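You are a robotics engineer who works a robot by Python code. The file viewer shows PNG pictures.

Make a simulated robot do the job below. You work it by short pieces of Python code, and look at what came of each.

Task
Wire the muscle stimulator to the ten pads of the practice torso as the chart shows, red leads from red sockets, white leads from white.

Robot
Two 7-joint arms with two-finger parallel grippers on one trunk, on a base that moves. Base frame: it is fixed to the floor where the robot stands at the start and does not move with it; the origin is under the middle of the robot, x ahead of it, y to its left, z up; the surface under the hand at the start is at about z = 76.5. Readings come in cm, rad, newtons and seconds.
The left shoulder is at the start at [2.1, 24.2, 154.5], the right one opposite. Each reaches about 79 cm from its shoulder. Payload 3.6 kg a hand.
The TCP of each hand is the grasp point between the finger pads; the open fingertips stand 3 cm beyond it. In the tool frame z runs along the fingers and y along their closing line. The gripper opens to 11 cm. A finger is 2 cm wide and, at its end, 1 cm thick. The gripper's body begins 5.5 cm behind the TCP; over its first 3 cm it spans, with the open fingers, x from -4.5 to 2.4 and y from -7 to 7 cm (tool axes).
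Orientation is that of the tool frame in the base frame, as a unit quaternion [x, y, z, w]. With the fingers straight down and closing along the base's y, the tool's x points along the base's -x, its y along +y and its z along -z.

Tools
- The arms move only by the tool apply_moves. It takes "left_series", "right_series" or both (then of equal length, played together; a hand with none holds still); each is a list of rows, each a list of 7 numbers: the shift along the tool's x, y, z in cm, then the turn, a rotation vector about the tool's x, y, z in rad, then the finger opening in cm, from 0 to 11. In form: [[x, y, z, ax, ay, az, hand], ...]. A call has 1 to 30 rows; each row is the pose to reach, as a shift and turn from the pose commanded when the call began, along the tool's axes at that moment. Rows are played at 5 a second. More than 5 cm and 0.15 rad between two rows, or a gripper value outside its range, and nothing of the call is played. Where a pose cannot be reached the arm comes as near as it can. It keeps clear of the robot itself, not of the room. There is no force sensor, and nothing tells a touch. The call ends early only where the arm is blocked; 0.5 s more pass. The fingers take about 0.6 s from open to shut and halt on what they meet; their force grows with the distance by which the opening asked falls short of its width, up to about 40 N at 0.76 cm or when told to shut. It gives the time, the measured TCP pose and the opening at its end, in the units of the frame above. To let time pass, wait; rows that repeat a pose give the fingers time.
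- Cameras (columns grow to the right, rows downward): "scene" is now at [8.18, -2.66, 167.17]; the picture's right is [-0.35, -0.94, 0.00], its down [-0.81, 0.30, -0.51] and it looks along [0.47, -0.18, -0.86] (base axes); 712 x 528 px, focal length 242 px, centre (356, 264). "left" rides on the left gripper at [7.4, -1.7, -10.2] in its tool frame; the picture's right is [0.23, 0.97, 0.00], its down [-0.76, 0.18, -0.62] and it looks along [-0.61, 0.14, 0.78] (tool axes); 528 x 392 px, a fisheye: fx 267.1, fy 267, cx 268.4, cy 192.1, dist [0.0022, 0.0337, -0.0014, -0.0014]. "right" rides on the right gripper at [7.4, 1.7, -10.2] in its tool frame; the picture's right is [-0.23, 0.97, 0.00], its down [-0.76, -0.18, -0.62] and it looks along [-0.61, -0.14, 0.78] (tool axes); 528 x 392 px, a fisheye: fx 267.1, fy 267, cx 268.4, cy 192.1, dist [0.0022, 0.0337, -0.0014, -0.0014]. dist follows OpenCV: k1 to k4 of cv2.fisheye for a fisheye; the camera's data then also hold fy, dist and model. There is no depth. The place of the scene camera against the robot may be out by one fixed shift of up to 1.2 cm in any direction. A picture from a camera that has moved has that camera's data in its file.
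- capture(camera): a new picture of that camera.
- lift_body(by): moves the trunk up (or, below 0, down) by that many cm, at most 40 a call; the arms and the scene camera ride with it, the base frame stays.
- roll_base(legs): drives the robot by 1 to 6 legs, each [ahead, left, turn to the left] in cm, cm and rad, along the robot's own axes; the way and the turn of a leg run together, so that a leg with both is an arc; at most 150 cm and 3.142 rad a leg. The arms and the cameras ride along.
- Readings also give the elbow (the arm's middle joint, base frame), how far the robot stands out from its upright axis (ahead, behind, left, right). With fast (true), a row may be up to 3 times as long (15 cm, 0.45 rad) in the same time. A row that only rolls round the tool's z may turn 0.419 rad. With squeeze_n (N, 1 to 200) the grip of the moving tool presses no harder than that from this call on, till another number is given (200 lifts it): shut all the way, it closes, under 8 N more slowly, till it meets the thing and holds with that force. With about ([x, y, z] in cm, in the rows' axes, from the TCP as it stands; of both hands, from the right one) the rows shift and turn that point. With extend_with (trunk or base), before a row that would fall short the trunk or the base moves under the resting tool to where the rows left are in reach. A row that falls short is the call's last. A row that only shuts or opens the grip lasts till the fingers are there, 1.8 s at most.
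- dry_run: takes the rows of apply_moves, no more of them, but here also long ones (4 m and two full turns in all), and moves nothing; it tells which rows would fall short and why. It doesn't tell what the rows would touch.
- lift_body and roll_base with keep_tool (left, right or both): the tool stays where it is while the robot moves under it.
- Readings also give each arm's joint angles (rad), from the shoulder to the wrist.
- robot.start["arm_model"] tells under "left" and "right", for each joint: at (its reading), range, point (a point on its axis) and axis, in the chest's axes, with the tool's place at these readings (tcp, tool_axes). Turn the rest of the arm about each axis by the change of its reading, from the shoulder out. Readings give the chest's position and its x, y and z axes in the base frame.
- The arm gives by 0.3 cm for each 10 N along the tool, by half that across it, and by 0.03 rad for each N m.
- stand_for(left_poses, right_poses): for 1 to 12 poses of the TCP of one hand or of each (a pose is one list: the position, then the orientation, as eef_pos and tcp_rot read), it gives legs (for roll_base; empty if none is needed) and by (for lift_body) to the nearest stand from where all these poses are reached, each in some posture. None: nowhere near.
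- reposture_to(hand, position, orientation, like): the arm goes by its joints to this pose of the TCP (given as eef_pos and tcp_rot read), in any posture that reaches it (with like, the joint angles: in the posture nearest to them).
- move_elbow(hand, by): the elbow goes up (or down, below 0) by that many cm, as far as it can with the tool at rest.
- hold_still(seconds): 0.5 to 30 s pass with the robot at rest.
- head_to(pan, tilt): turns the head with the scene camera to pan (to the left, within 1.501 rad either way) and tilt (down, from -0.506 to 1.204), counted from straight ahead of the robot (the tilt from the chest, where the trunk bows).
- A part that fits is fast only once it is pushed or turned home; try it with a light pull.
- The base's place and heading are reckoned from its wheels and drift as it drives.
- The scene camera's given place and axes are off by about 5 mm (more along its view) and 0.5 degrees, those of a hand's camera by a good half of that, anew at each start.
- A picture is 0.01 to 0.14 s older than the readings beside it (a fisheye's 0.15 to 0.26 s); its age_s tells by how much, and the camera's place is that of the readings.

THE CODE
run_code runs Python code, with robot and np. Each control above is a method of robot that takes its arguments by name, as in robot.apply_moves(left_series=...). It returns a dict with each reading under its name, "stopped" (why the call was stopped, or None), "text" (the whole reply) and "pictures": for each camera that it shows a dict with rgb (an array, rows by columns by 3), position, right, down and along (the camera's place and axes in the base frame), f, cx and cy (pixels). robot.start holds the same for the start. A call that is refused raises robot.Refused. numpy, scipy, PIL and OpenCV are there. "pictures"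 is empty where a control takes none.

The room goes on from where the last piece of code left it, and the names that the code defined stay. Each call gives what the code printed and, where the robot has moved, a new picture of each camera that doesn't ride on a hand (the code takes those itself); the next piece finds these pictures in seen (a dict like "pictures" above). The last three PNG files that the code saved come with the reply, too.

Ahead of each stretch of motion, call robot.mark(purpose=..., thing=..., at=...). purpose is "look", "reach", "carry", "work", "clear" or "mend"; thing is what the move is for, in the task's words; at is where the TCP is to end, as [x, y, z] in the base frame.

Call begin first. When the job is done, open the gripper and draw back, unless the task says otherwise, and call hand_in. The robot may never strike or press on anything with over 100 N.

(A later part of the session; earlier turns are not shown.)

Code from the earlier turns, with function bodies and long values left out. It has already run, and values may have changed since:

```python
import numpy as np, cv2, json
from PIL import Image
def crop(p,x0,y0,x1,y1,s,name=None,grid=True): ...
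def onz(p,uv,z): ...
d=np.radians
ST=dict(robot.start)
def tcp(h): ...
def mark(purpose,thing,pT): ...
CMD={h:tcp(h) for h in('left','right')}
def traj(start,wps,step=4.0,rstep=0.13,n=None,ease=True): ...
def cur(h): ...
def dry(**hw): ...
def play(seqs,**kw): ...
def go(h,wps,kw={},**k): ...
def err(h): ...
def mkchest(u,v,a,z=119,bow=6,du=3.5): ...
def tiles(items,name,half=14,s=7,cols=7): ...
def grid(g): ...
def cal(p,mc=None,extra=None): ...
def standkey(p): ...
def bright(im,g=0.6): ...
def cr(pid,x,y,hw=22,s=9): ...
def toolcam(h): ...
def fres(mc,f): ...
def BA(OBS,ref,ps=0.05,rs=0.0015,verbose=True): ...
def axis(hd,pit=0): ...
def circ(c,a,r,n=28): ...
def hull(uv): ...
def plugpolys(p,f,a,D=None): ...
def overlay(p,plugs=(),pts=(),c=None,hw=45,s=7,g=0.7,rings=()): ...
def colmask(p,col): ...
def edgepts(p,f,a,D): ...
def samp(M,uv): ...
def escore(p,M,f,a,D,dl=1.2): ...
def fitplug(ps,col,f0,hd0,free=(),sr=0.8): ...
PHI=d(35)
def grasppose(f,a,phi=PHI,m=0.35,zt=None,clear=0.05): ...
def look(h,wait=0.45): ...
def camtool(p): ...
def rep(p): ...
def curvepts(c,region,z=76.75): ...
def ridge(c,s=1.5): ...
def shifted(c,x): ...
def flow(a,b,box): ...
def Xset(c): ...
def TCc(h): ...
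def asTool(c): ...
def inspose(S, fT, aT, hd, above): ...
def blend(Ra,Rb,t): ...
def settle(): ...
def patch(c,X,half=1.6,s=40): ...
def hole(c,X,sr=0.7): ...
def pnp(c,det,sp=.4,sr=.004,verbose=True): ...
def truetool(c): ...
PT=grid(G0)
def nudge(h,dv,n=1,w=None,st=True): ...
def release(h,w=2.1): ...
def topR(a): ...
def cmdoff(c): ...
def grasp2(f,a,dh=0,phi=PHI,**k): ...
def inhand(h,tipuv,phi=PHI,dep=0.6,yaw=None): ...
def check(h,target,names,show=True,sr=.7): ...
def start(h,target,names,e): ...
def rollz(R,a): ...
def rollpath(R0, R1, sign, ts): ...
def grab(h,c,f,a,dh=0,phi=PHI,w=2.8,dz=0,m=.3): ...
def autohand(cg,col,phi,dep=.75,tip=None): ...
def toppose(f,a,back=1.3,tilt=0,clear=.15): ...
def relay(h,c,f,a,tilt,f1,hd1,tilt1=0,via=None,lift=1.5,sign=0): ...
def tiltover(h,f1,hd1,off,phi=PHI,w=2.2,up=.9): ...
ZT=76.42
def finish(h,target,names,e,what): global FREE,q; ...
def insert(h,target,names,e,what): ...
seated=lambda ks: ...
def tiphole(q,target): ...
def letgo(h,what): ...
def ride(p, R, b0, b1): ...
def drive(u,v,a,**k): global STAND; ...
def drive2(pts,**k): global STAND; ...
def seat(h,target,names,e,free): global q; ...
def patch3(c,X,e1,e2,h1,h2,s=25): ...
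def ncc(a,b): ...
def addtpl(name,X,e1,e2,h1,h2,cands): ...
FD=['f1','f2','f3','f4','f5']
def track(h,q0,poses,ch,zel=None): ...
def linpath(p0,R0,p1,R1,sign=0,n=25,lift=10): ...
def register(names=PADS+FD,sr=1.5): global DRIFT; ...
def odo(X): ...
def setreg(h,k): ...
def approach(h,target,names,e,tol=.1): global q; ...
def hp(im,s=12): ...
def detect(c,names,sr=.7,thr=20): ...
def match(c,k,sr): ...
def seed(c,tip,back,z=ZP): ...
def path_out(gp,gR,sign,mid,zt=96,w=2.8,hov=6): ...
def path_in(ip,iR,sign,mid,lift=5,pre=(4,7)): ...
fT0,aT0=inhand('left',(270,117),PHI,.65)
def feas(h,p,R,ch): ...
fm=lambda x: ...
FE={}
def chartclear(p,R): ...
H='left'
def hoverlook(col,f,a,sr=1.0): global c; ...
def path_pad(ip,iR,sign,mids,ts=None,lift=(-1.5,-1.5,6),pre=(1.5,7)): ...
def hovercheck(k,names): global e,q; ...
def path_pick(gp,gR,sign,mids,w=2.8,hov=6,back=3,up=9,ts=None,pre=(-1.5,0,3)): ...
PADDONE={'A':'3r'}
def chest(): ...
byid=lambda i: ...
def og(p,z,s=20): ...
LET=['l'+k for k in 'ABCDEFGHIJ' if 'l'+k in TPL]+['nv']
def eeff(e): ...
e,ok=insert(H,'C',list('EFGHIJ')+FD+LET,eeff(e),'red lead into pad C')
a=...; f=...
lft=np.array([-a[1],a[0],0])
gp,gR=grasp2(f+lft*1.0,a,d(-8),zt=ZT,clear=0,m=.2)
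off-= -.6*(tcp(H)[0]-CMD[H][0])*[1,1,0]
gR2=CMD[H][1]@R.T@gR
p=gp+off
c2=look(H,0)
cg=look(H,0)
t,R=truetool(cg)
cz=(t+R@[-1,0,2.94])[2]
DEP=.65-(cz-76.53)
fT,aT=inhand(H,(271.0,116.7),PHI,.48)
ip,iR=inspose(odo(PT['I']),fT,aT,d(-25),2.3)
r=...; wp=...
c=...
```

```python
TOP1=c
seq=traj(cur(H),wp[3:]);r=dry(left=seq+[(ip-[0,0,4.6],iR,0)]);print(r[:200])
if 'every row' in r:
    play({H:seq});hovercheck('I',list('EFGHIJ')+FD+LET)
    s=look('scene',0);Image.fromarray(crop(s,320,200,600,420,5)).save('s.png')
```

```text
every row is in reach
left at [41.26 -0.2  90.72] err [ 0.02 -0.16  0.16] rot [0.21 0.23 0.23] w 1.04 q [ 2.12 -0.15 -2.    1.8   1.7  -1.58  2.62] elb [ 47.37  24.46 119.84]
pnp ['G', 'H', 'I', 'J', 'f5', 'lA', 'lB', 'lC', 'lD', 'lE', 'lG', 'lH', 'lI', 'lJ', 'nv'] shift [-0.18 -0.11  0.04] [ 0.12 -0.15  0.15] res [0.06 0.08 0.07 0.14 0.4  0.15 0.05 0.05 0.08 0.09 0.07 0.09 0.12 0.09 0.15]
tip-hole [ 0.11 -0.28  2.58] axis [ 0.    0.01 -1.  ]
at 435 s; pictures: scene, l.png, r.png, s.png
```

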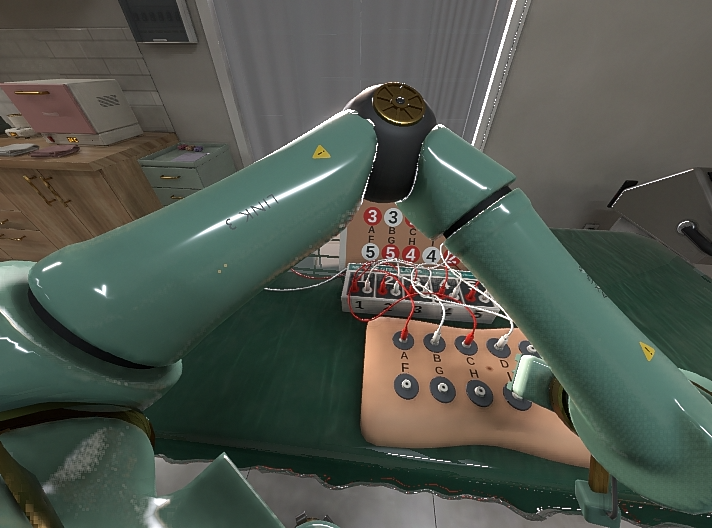

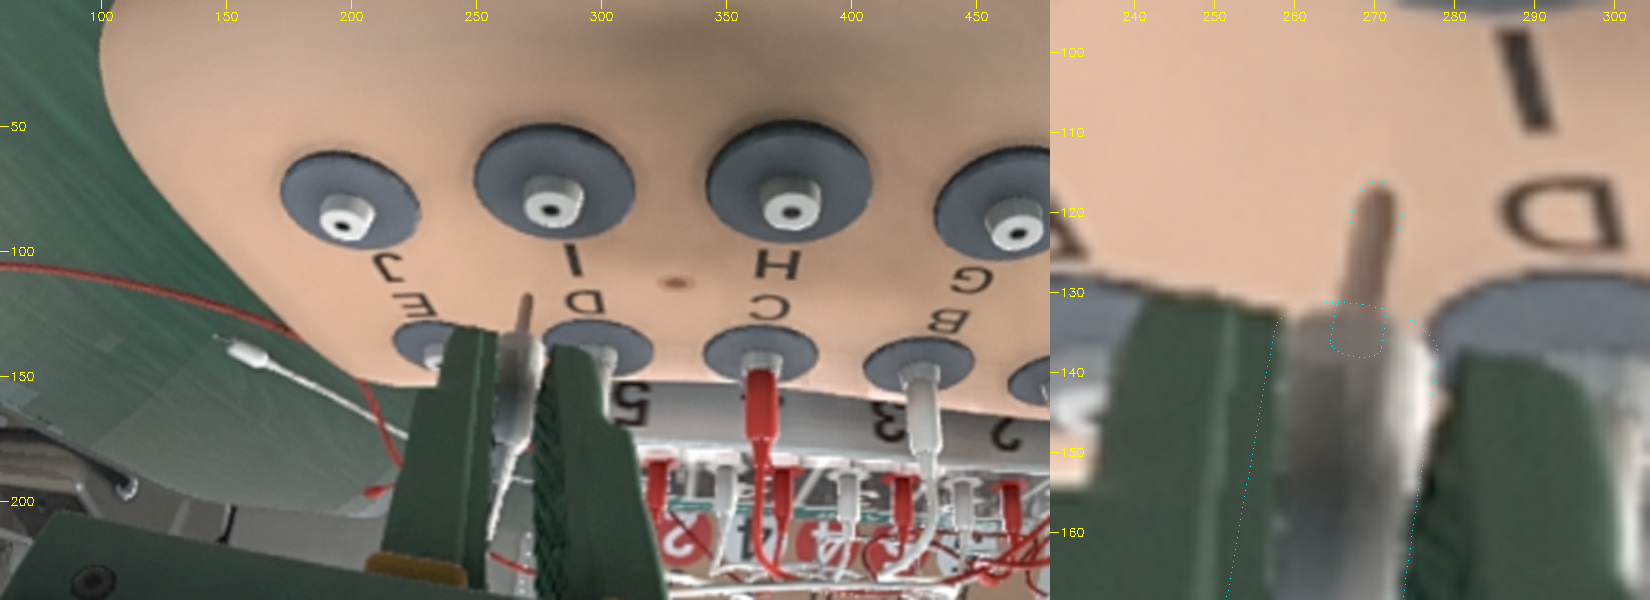

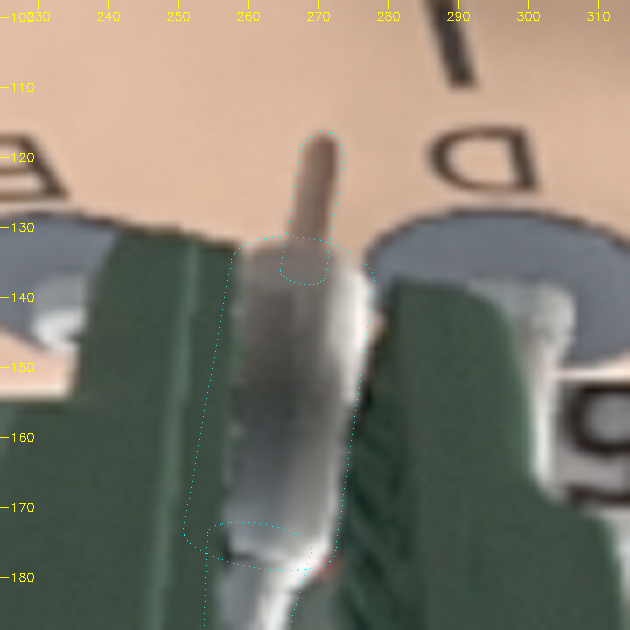

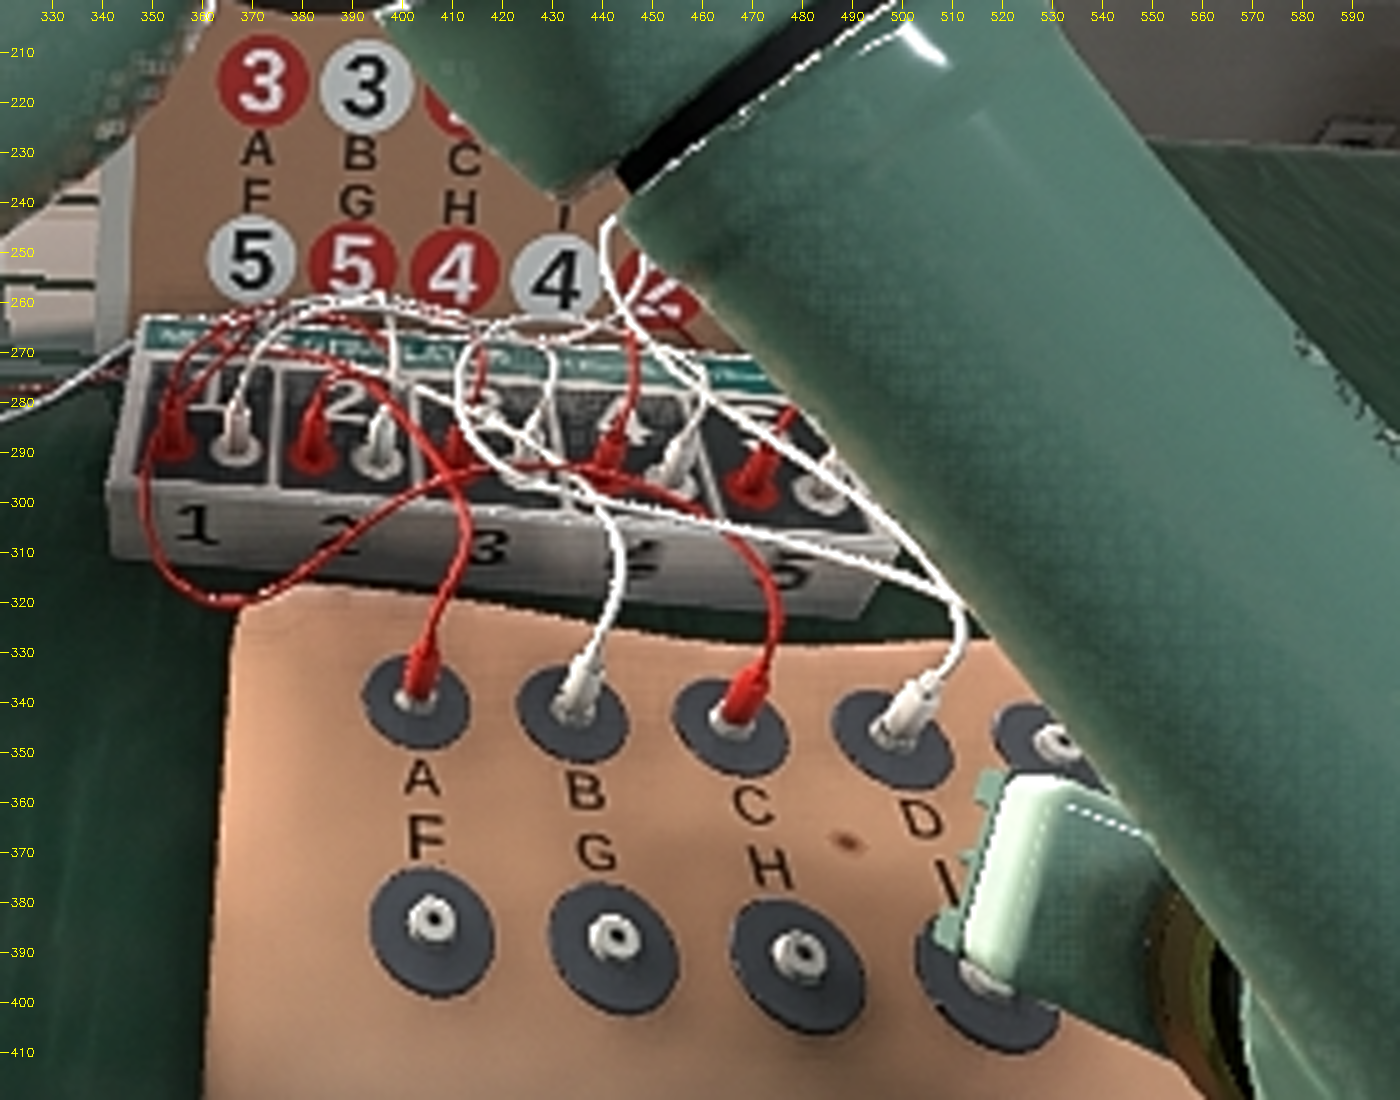

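```python
e,ok=insert(H,'I',list('EFGHJ')+FD+LET,eeff(e),'white lead into pad I')
```

```text
pnp ['G', 'H', 'J', 'lA', 'lB', 'lC', 'lE', 'lG', 'lH', 'lI', 'lJ', 'nv'] shift [ 0.14 -0.05  0.01] [ 0.03 -0.2   0.09] res [0.08 0.11 0.07 0.1  0.04 0.06 0.17 0.11 0.16 0.2  0.03 0.19]
tip-hole [-0.12 -0.14  0.25] axis [ 0. -0. -1.]
pnp ['G', 'J', 'lA', 'lB', 'lC', 'lE', 'lG', 'lH', 'lJ', 'nv'] shift [-0.04  0.08 -0.09] [ 0.03 -0.17  0.24] res [0.06 0.15 0.12 0.06 0.12 0.29 0.12 0.12 0.13 0.31]
tip-hole [-0.04  0.03 -0.73] axis [ 0. -0. -1.]
pnp ['G', 'H', 'J', 'lA', 'lB', 'lC', 'lE', 'lG', 'lH', 'lJ', 'nv'] shift [ 0.05 -0.07  0.1 ] [ 0.16 -0.37  0.31] res [ 0.23 10.12  0.18  0.3   0.02  0.22  0.43  0.14  0.21  0.31  0.66]
pnp ['G', 'J', 'lA', 'lB', 'lC', 'lE', 'lG', 'lH', 'lJ', 'nv'] shift [0.07 0.01 0.14] [ 0.08 -0.24  0.12] res [0.18 0.18 0.16 0.   0.17 0.49 0.14 0.27 0.31 0.47]
tip-hole [ 0.03  0.03 -1.43] axis [ 0.02 -0.02 -1.  ]
pressed: depth -1.43 give 0.77
pnp ['G', 'J', 'lA', 'lB', 'lC', 'lE', 'lG', 'lH', 'lJ', 'nv'] shift [ 0.07  0.   -0.25] [ 0.09 -0.25  0.21] res [0.07 0.26 0.13 0.04 0.14 0.38 0.12 0.15 0.04 0.22]
tip-hole [ 0.03  0.03 -1.43] axis [ 0.   -0.01 -1.  ]
pulled: depth -1.42 give -0.11
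HOLDS
at 441 s; pictures: scene, l.png
```

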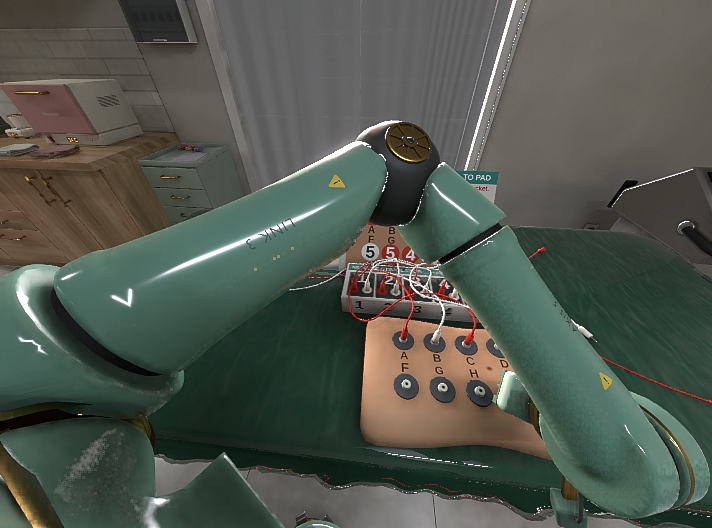

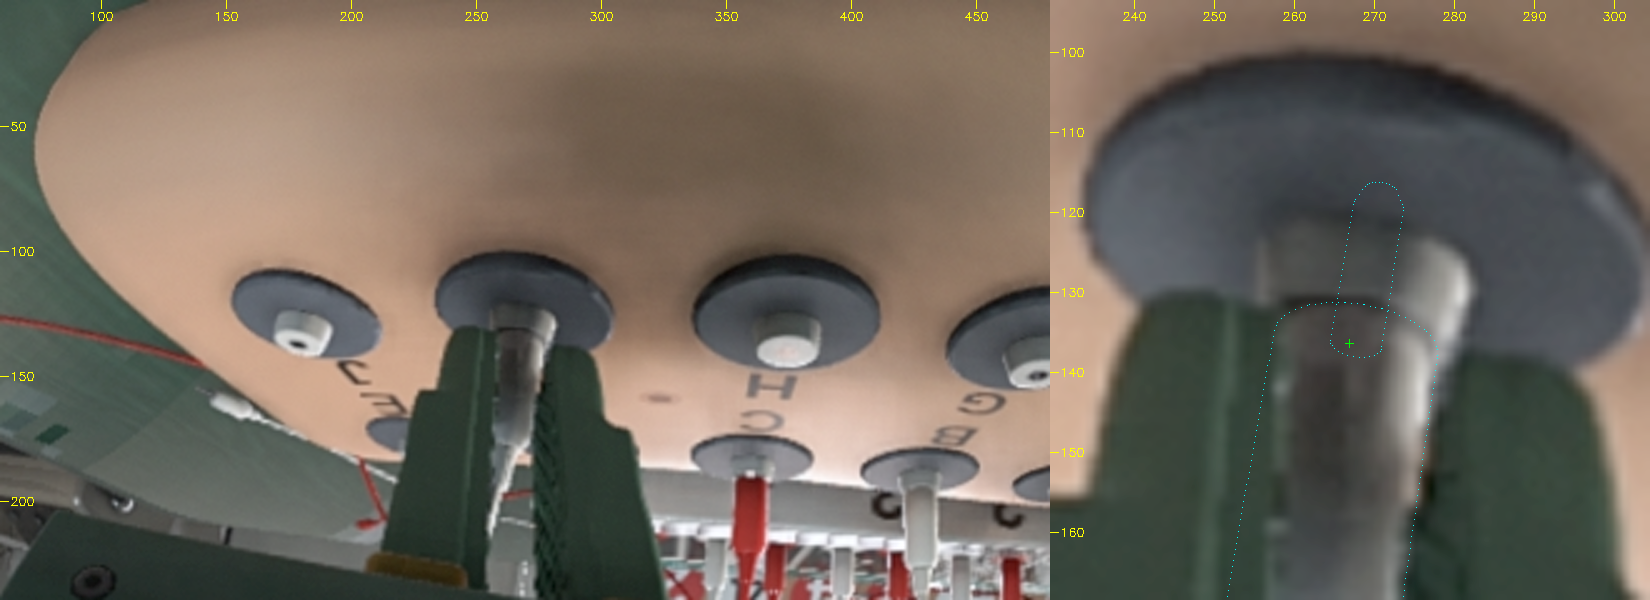

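```python
PADDONE['I']='4w';FP=[k for k in 'ABCDEFGHIJ' if k not in PADDONE]
P2={'2w':grasp2(*FE['2w'],d(-8)),'2r':grasp2(*FE['2r'],0)}
for st in [(5.1,29.9,-31),(5,22,-31),(5,24,-38),(5,18,-31)]:
    ch=mkchest(st[0],st[1],d(st[2]),111.5,12.7,7.9)
    print(st,{k:fm(feas('left',*v,ch)) for k,v in P2.items()},{(k,hd,up):fm(feas('left',*inspose(PT[k],fT0,aT0,d(hd),up),ch)) for k,hd in[('E',0),('E',-8),('J',-20)] for up in (0,10)})
ipE,iRE=inspose(odo(PT['E']),fT0,aT0,d(-3),2.3)
print(dry(left=traj(cur(H),[(CMD[H][0]+[0,0,12],CMD[H][1],2),(ipE+[0,0,10],iRE,2),(ipE-[0,0,4.5],iRE,2)]))[:300])
```

```text
(5.1, 29.9, -31) {'2w': 0.56, '2r': 0.88} {('E', 0, 0): 0.14, ('E', 0, 10): 0.15, ('E', -8, 0): 0.21, ('E', -8, 10): 0.22, ('J', -20, 0): 0.18, ('J', -20, 10): 0.18}
(5, 22, -31) {'2w': 0.69, '2r': 0.93} {('E', 0, 0): 0.25, ('E', 0, 10): 0.29, ('E', -8, 0): 0.31, ('E', -8, 10): 0.36, ('J', -20, 0): 0.21, ('J', -20, 10): 0.29}
(5, 24, -38) {'2w': 0.75, '2r': 1.05} {('E', 0, 0): 0.23, ('E', 0, 10): 0.34, ('E', -8, 0): 0.31, ('E', -8, 10): 0.43, ('J', -20, 0): 0.21, ('J', -20, 10): 0.35}
(5, 18, -31) {'2w': 0.81, '2r': 0.96} {('E', 0, 0): 0.2, ('E', 0, 10): 0.33, ('E', -8, 0): 0.29, ('E', -8, 10): 0.42, ('J', -20, 0): 0.16, ('J', -20, 10): 0.33}
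every row is in reach
at 441 s; pictures: scene
```

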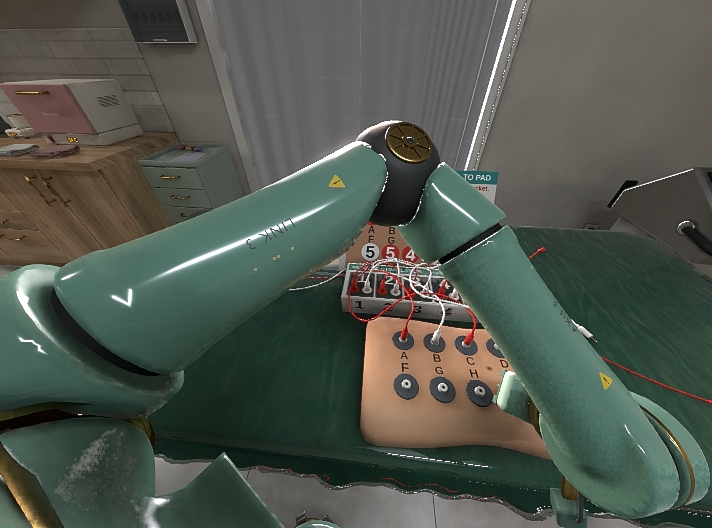

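```python
f,a=FE['2w'];gp,gR=grasp2(f,a,d(-10));print(chartclear(gp,gR))
for mids,ts in(([(50,14,106),(58,34,106),(66,52,97)],[.02,.12,.35,.7,.95]),([(52,14,104),(60,34,104),(66,52,96)],[.02,.15,.45,.75,.95])):
    wp,ro=path_pick(gp,gR,1,mids,back=2,up=12,pre=(0,-1.5,2),ts=ts)
    seq=traj(cur(H),wp+[(gp,gR,2.8)]);r=dry(left=seq);print(np.degrees(ro),len(seq),r[:200])
    if 'every row' in r:break
if 'every row' in r:
    letgo(H,'white lead in pad I');mark('reach','free plug of the white lead from socket 2',gp)
    wp,ro=path_pick(gp,gR,1,mids,back=2,up=12,pre=(0,-1.5,2),ts=ts)
    go(H,wp);f,a=hoverlook('w',f,a)
    s=look('scene',0);Image.fromarray(crop(s,320,200,600,420,5)).save('s.png')
```

```text
(np.float64(18.0), array([67.06, 41.68, 89.88]))
91.73493305918889 27 every row is in reach
left at [68.98 56.97 84.89] err [-0.18 -0.13 -0.09] rot [0.23 0.23 0.06] w 2.83 q [ 1.85  1.16 -2.19  1.69  1.87 -2.33  0.31] elb [ 52.57  61.79 110.8 ]
plug [69.1  60.09 77.03] hd 92.9 pit 0.0 score 0.83 {}
at 448 s; pictures: scene, l.png, s.png
```

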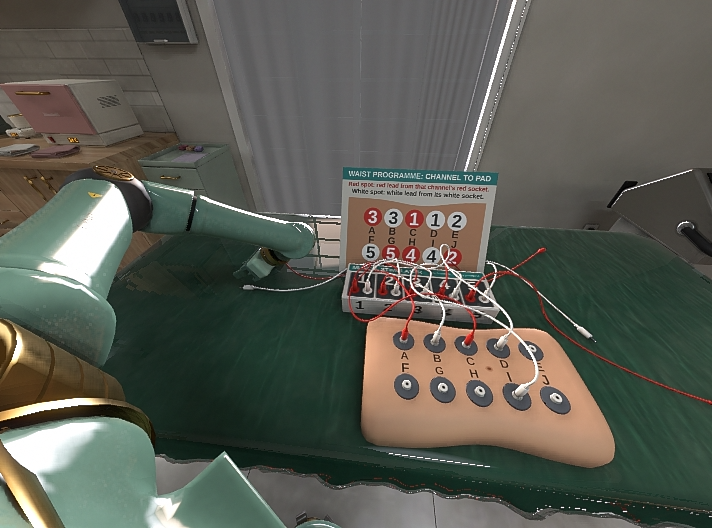

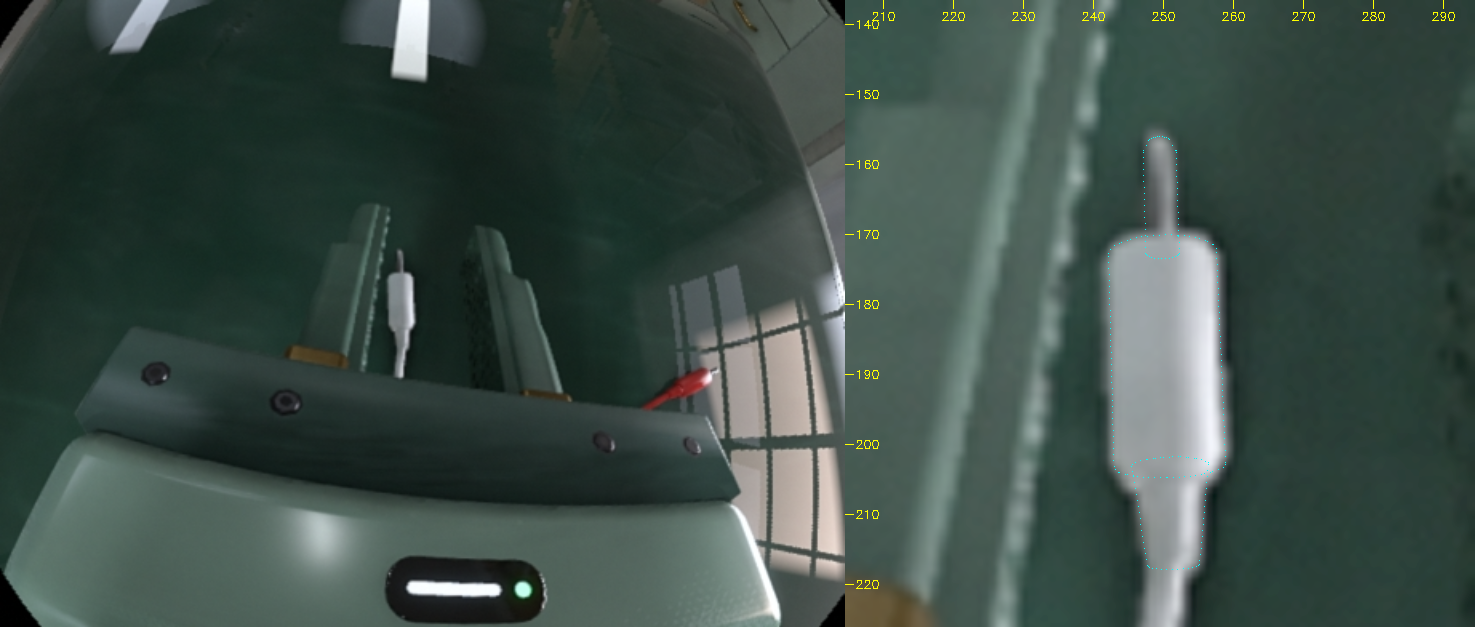

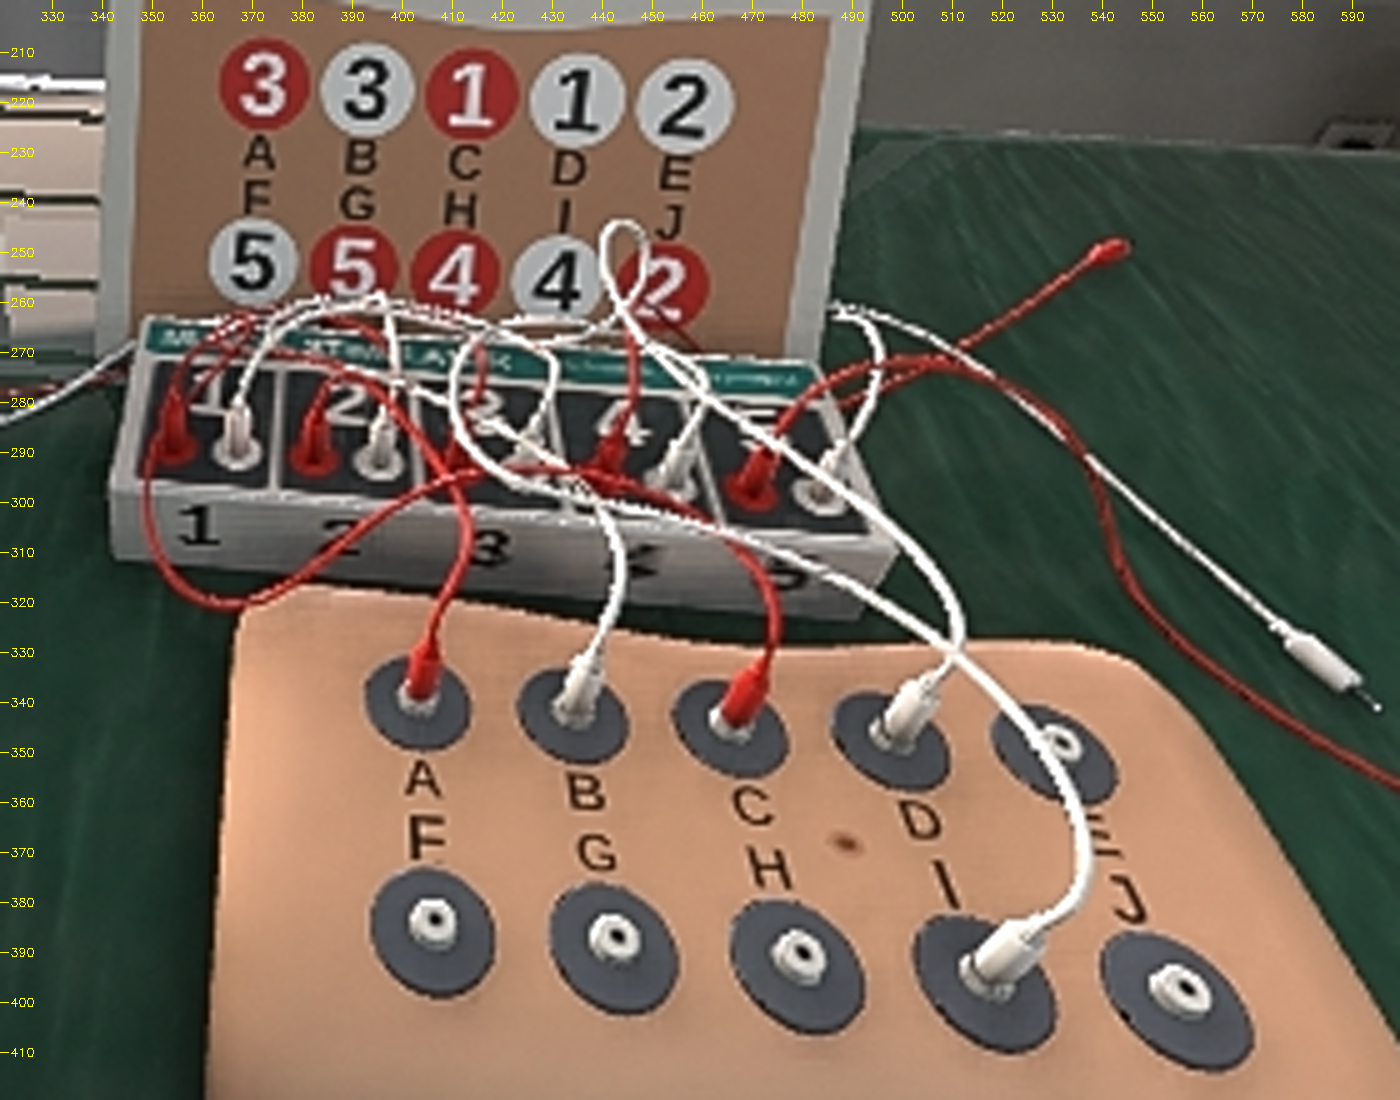

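```python
cg=grab(H,c,f,a,dh=d(-9),w=2.6,m=.25)
fT,aT=autohand(cg,'w',PHI,dep=.65)
ip,iR=inspose(odo(PT['E']),fT,aT,d(-3),2.3);print(ip)
for mids,ts in (([(71,43,97),(67,22,109),(58,2,105)],[.02,.15,.45,.8,.97]),([(71,43,96),(67,22,107),(59,2,103)],[.0,.1,.35,.7,.95])):
    wp,ro=path_pad(ip,iR,-1,mids,ts=ts,lift=(0,-2,6),pre=(0,7))
    seq=traj(cur(H),wp);r=dry(left=seq+[(ip-[0,0,4.6],iR,0)]);print(len(seq),r[:150],min(chartclear(p,R)[0] for p,R,_ in seq))
    if 'every row' in r:break
if 'every row' in r and abs(ST['left_width']-1.03)<.08:
    mark('carry','white lead from socket 2 to pad E',ip);setreg(H,'E')
    go(H,wp[:3]);settle()
    s=look('scene',0);Image.fromarray(crop(s,250,130,560,370,5)).save('s.png')
    c=look('left',0);Image.fromarray(cv2.resize(c['rgb'],None,fx=2.5,fy=2.5,interpolation=cv2.INTER_CUBIC)).save('l.png')
```

```text
dz [0.   0.15 0.2 ] w 1.05
corner [69.39 58.8  76.62]
tip px [270.5 118.8] f [0.32 0.02 3.66] a [ 0.57 -0.    0.82]
[50.16 -7.1  90.3 ]
25 every row is in reach 18.3
left at [ 66.88  21.6  108.66] err [-0.12 -0.4  -0.34] rot [ 0.1  -0.11  0.08] w 1.05 q [ 2.41  0.34 -2.17  1.41  2.57 -2.28  1.23] elb [ 51.94  39.66 127.91]
at 454 s; pictures: scene, r.png, s.png, l.png
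```

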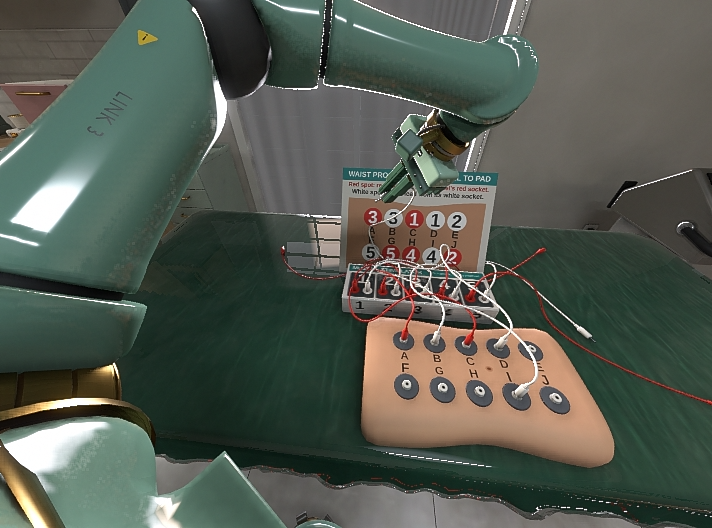

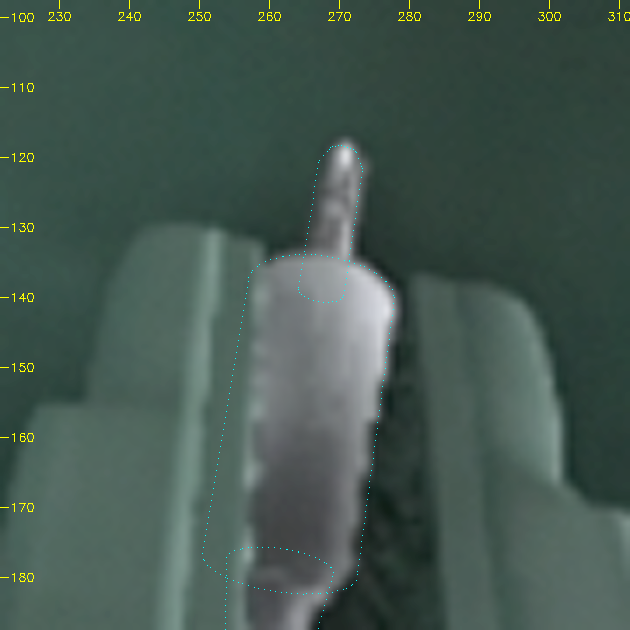

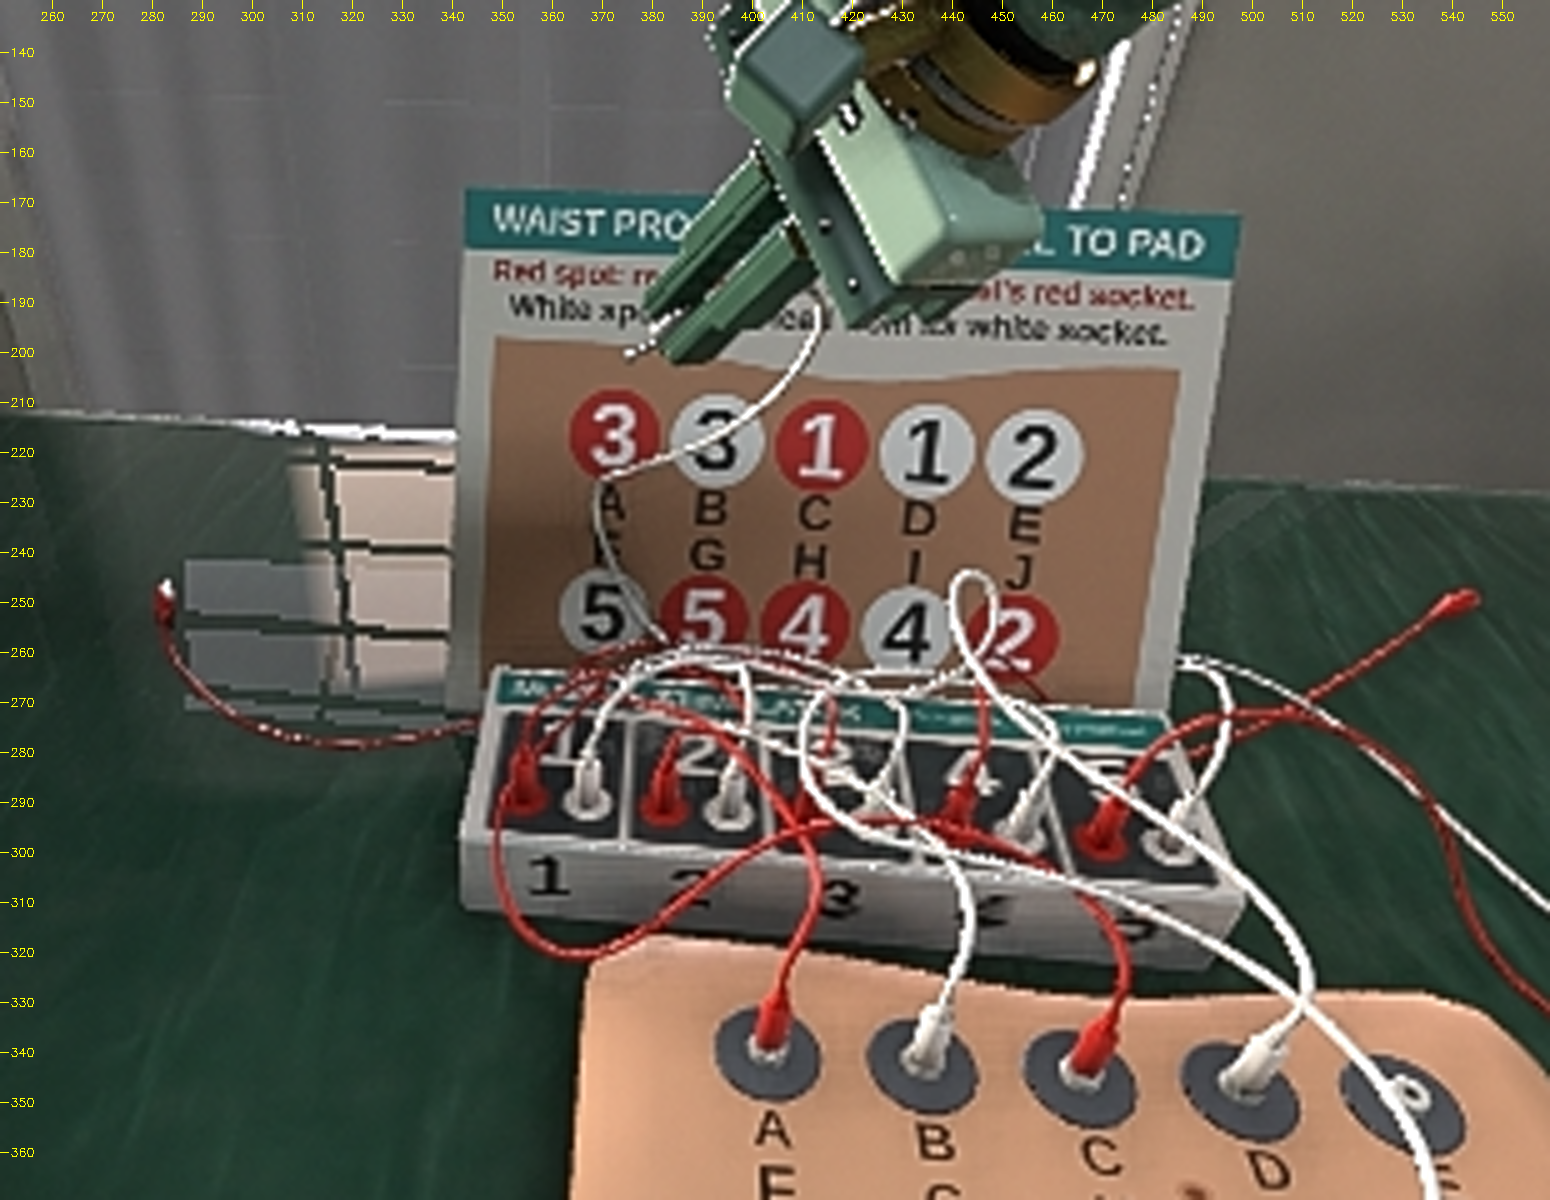

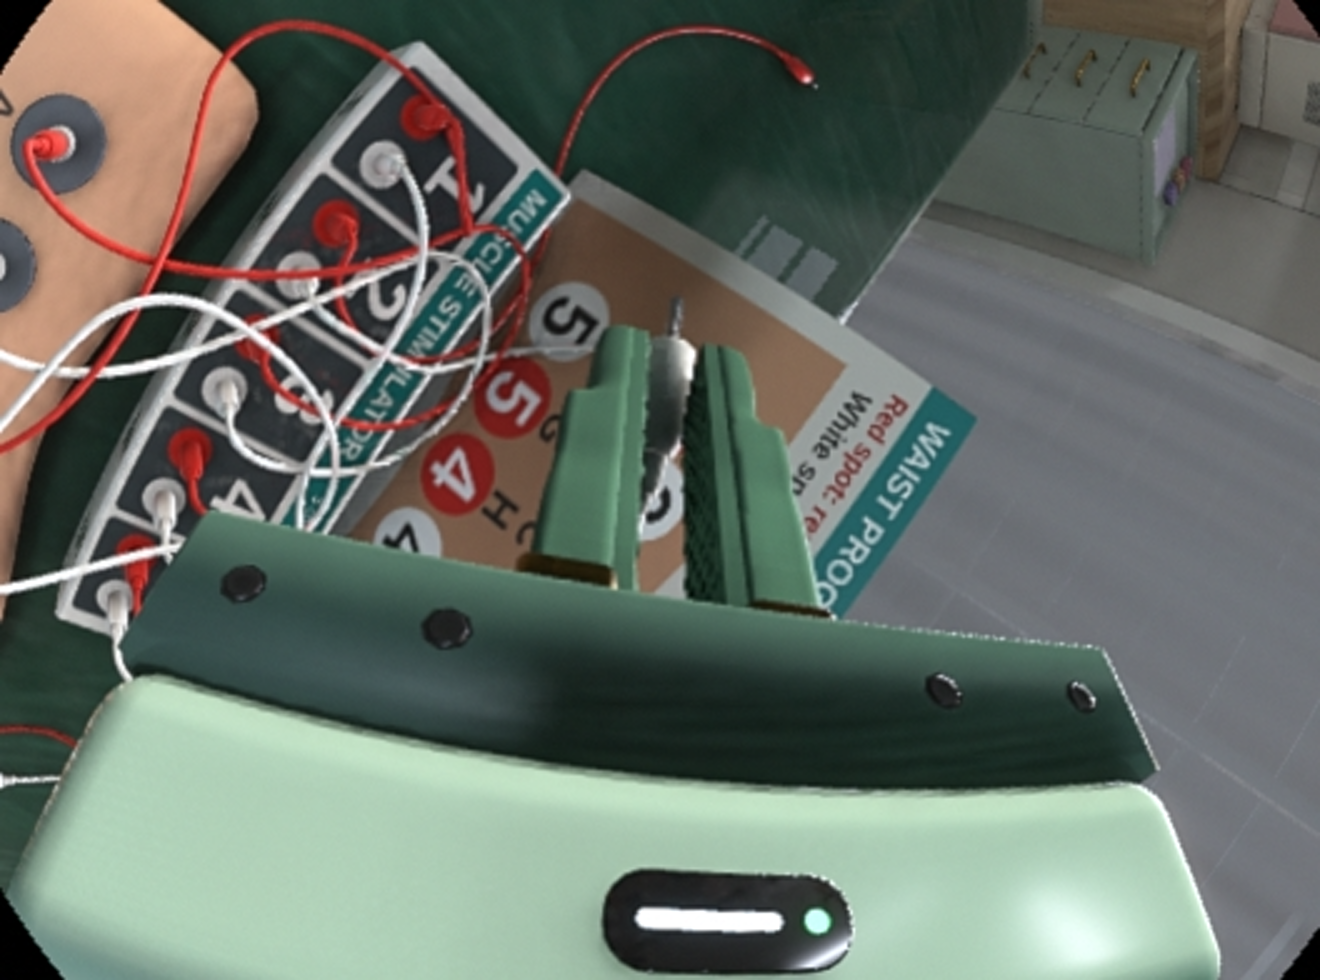

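```python
TOP2=c
fT,aT=inhand(H,(270.7,118.5),PHI,.6)
ip,iR=inspose(odo(PT['E']),fT,aT,d(-3),2.3)
wp2=[wp[3],(ip+[1,0,7],iR,0),(ip,iR,0)]
seq=traj(cur(H),wp2);r=dry(left=seq+[(ip-[0,0,4.6],iR,0)]);print(r[:200])
if 'every row' in r:
    play({H:seq});hovercheck('E',list('EFGHJ')+FD+LET)
    s=look('scene',0);Image.fromarray(crop(s,320,200,600,420,5)).save('s.png')
```

```text
every row is in reach
left at [50.04 -7.06 90.51] err [-0.07  0.03  0.16] rot [0.07 0.24 0.17] w 1.04 q [ 1.95 -0.31 -2.01  1.1   1.87 -1.69  2.47] elb [ 44.04  20.72 115.3 ]
pnp ['E', 'f2', 'f4', 'f5', 'lB', 'lC', 'lD', 'lE', 'lH', 'lI', 'nv'] shift [ 0.21 -0.13 -0.05] [ 0.26 -0.08  0.22] res [0.17 0.07 0.19 0.36 0.07 0.07 0.09 0.25 0.38 0.17 0.31]
tip-hole [ 0.14 -0.08  2.48] axis [-0.  0. -1.]
at 458 s; pictures: scene, l.png, r.png, s.png
```

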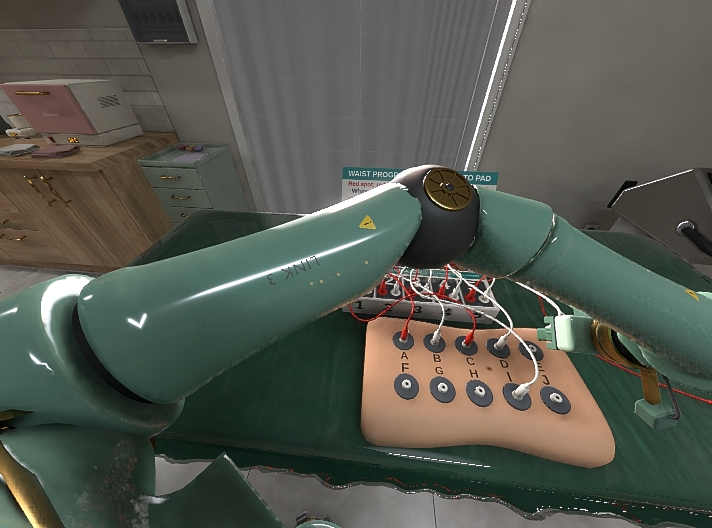

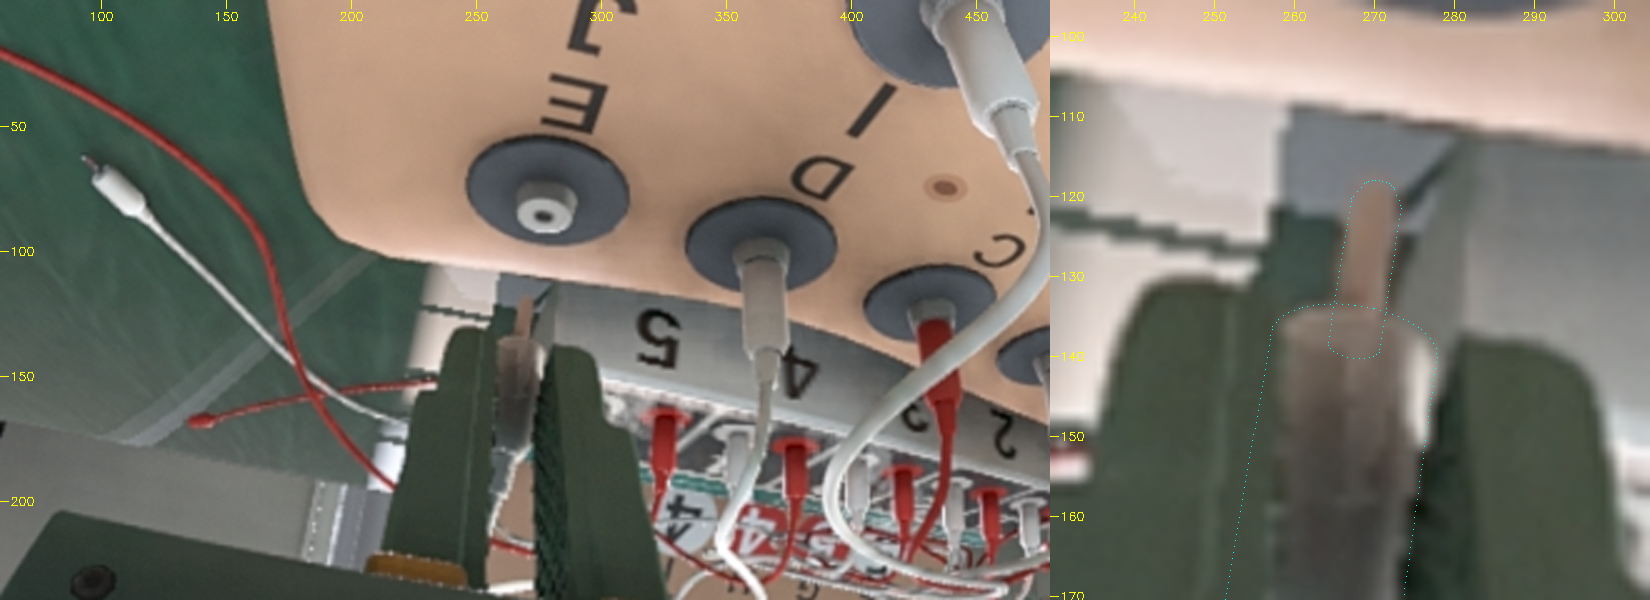

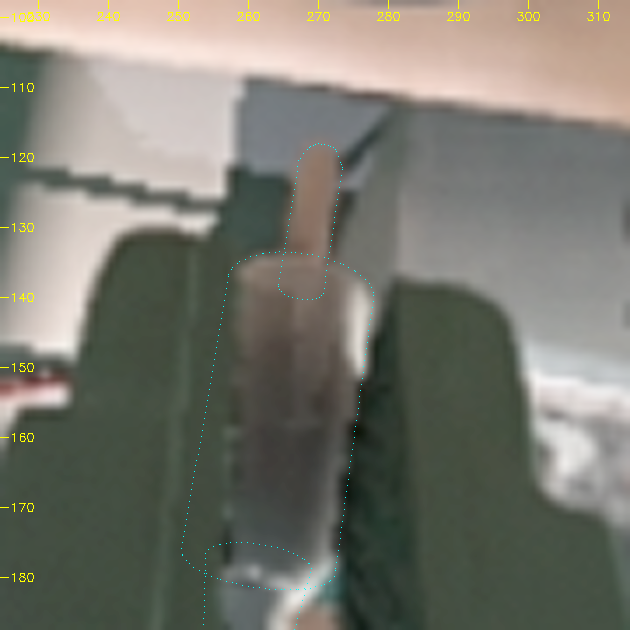

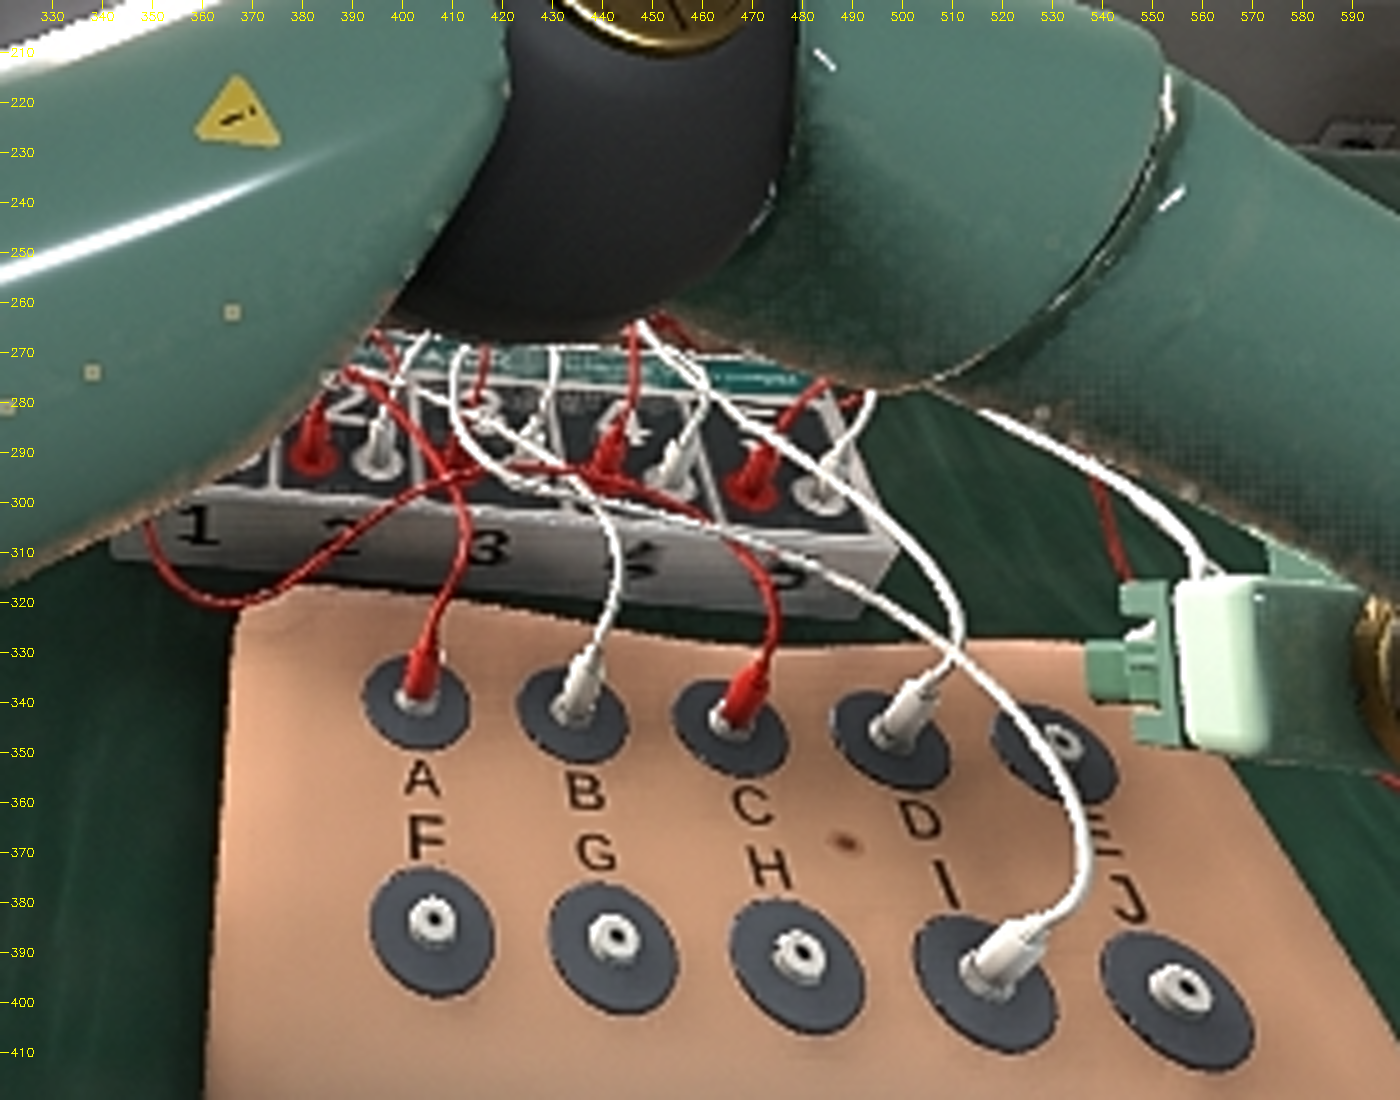

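```python
e,ok=insert(H,'E',list('FGHJ')+FD+LET,eeff(e),'white lead into pad E')
```

```text
pnp ['f3', 'f4', 'f5', 'lC', 'lD', 'lE', 'lH', 'lI', 'lJ', 'nv'] shift [-0.08  0.06  0.1 ] [ 0.28 -0.12  0.27] res [0.02 0.13 0.28 0.03 0.03 0.05 0.27 0.1  0.16 0.33]
tip-hole [-0.04  0.05  0.31] axis [ 0.01 -0.   -1.  ]
pnp ['f4', 'f5', 'lC', 'lD', 'lE', 'lH', 'lI', 'lJ', 'nv'] shift [ 0.04 -0.05 -0.1 ] [ 0.26 -0.    0.3 ] res [0.04 0.29 0.05 0.05 0.11 0.54 0.12 0.06 0.41]
tip-hole [ 0.08  0.02 -0.55] axis [ 0.01 -0.   -1.  ]
pnp ['J', 'f4', 'f5', 'lC', 'lD', 'lE', 'lI', 'lJ', 'nv'] shift [-0.03  0.06  0.17] [0.24 0.01 0.29] res [0.38 0.19 0.37 0.09 0.26 0.28 0.36 0.19 0.25]
tip-hole [ 0.06  0.   -1.45] axis [ 0.02 -0.   -1.  ]
pressed: depth -1.42 give 0.82
pnp ['J', 'f3', 'f4', 'f5', 'lC', 'lD', 'lE', 'lI', 'lJ', 'nv'] shift [ 0.02 -0.06 -0.22] [ 0.25 -0.11  0.24] res [0.8  0.34 0.05 0.43 0.16 0.14 0.18 0.4  0.33 0.19]
tip-hole [ 0.04  0.   -1.44] axis [ 0. -0. -1.]
pulled: depth -1.42 give -0.11
HOLDS
at 464 s; pictures: scene, l.png
```

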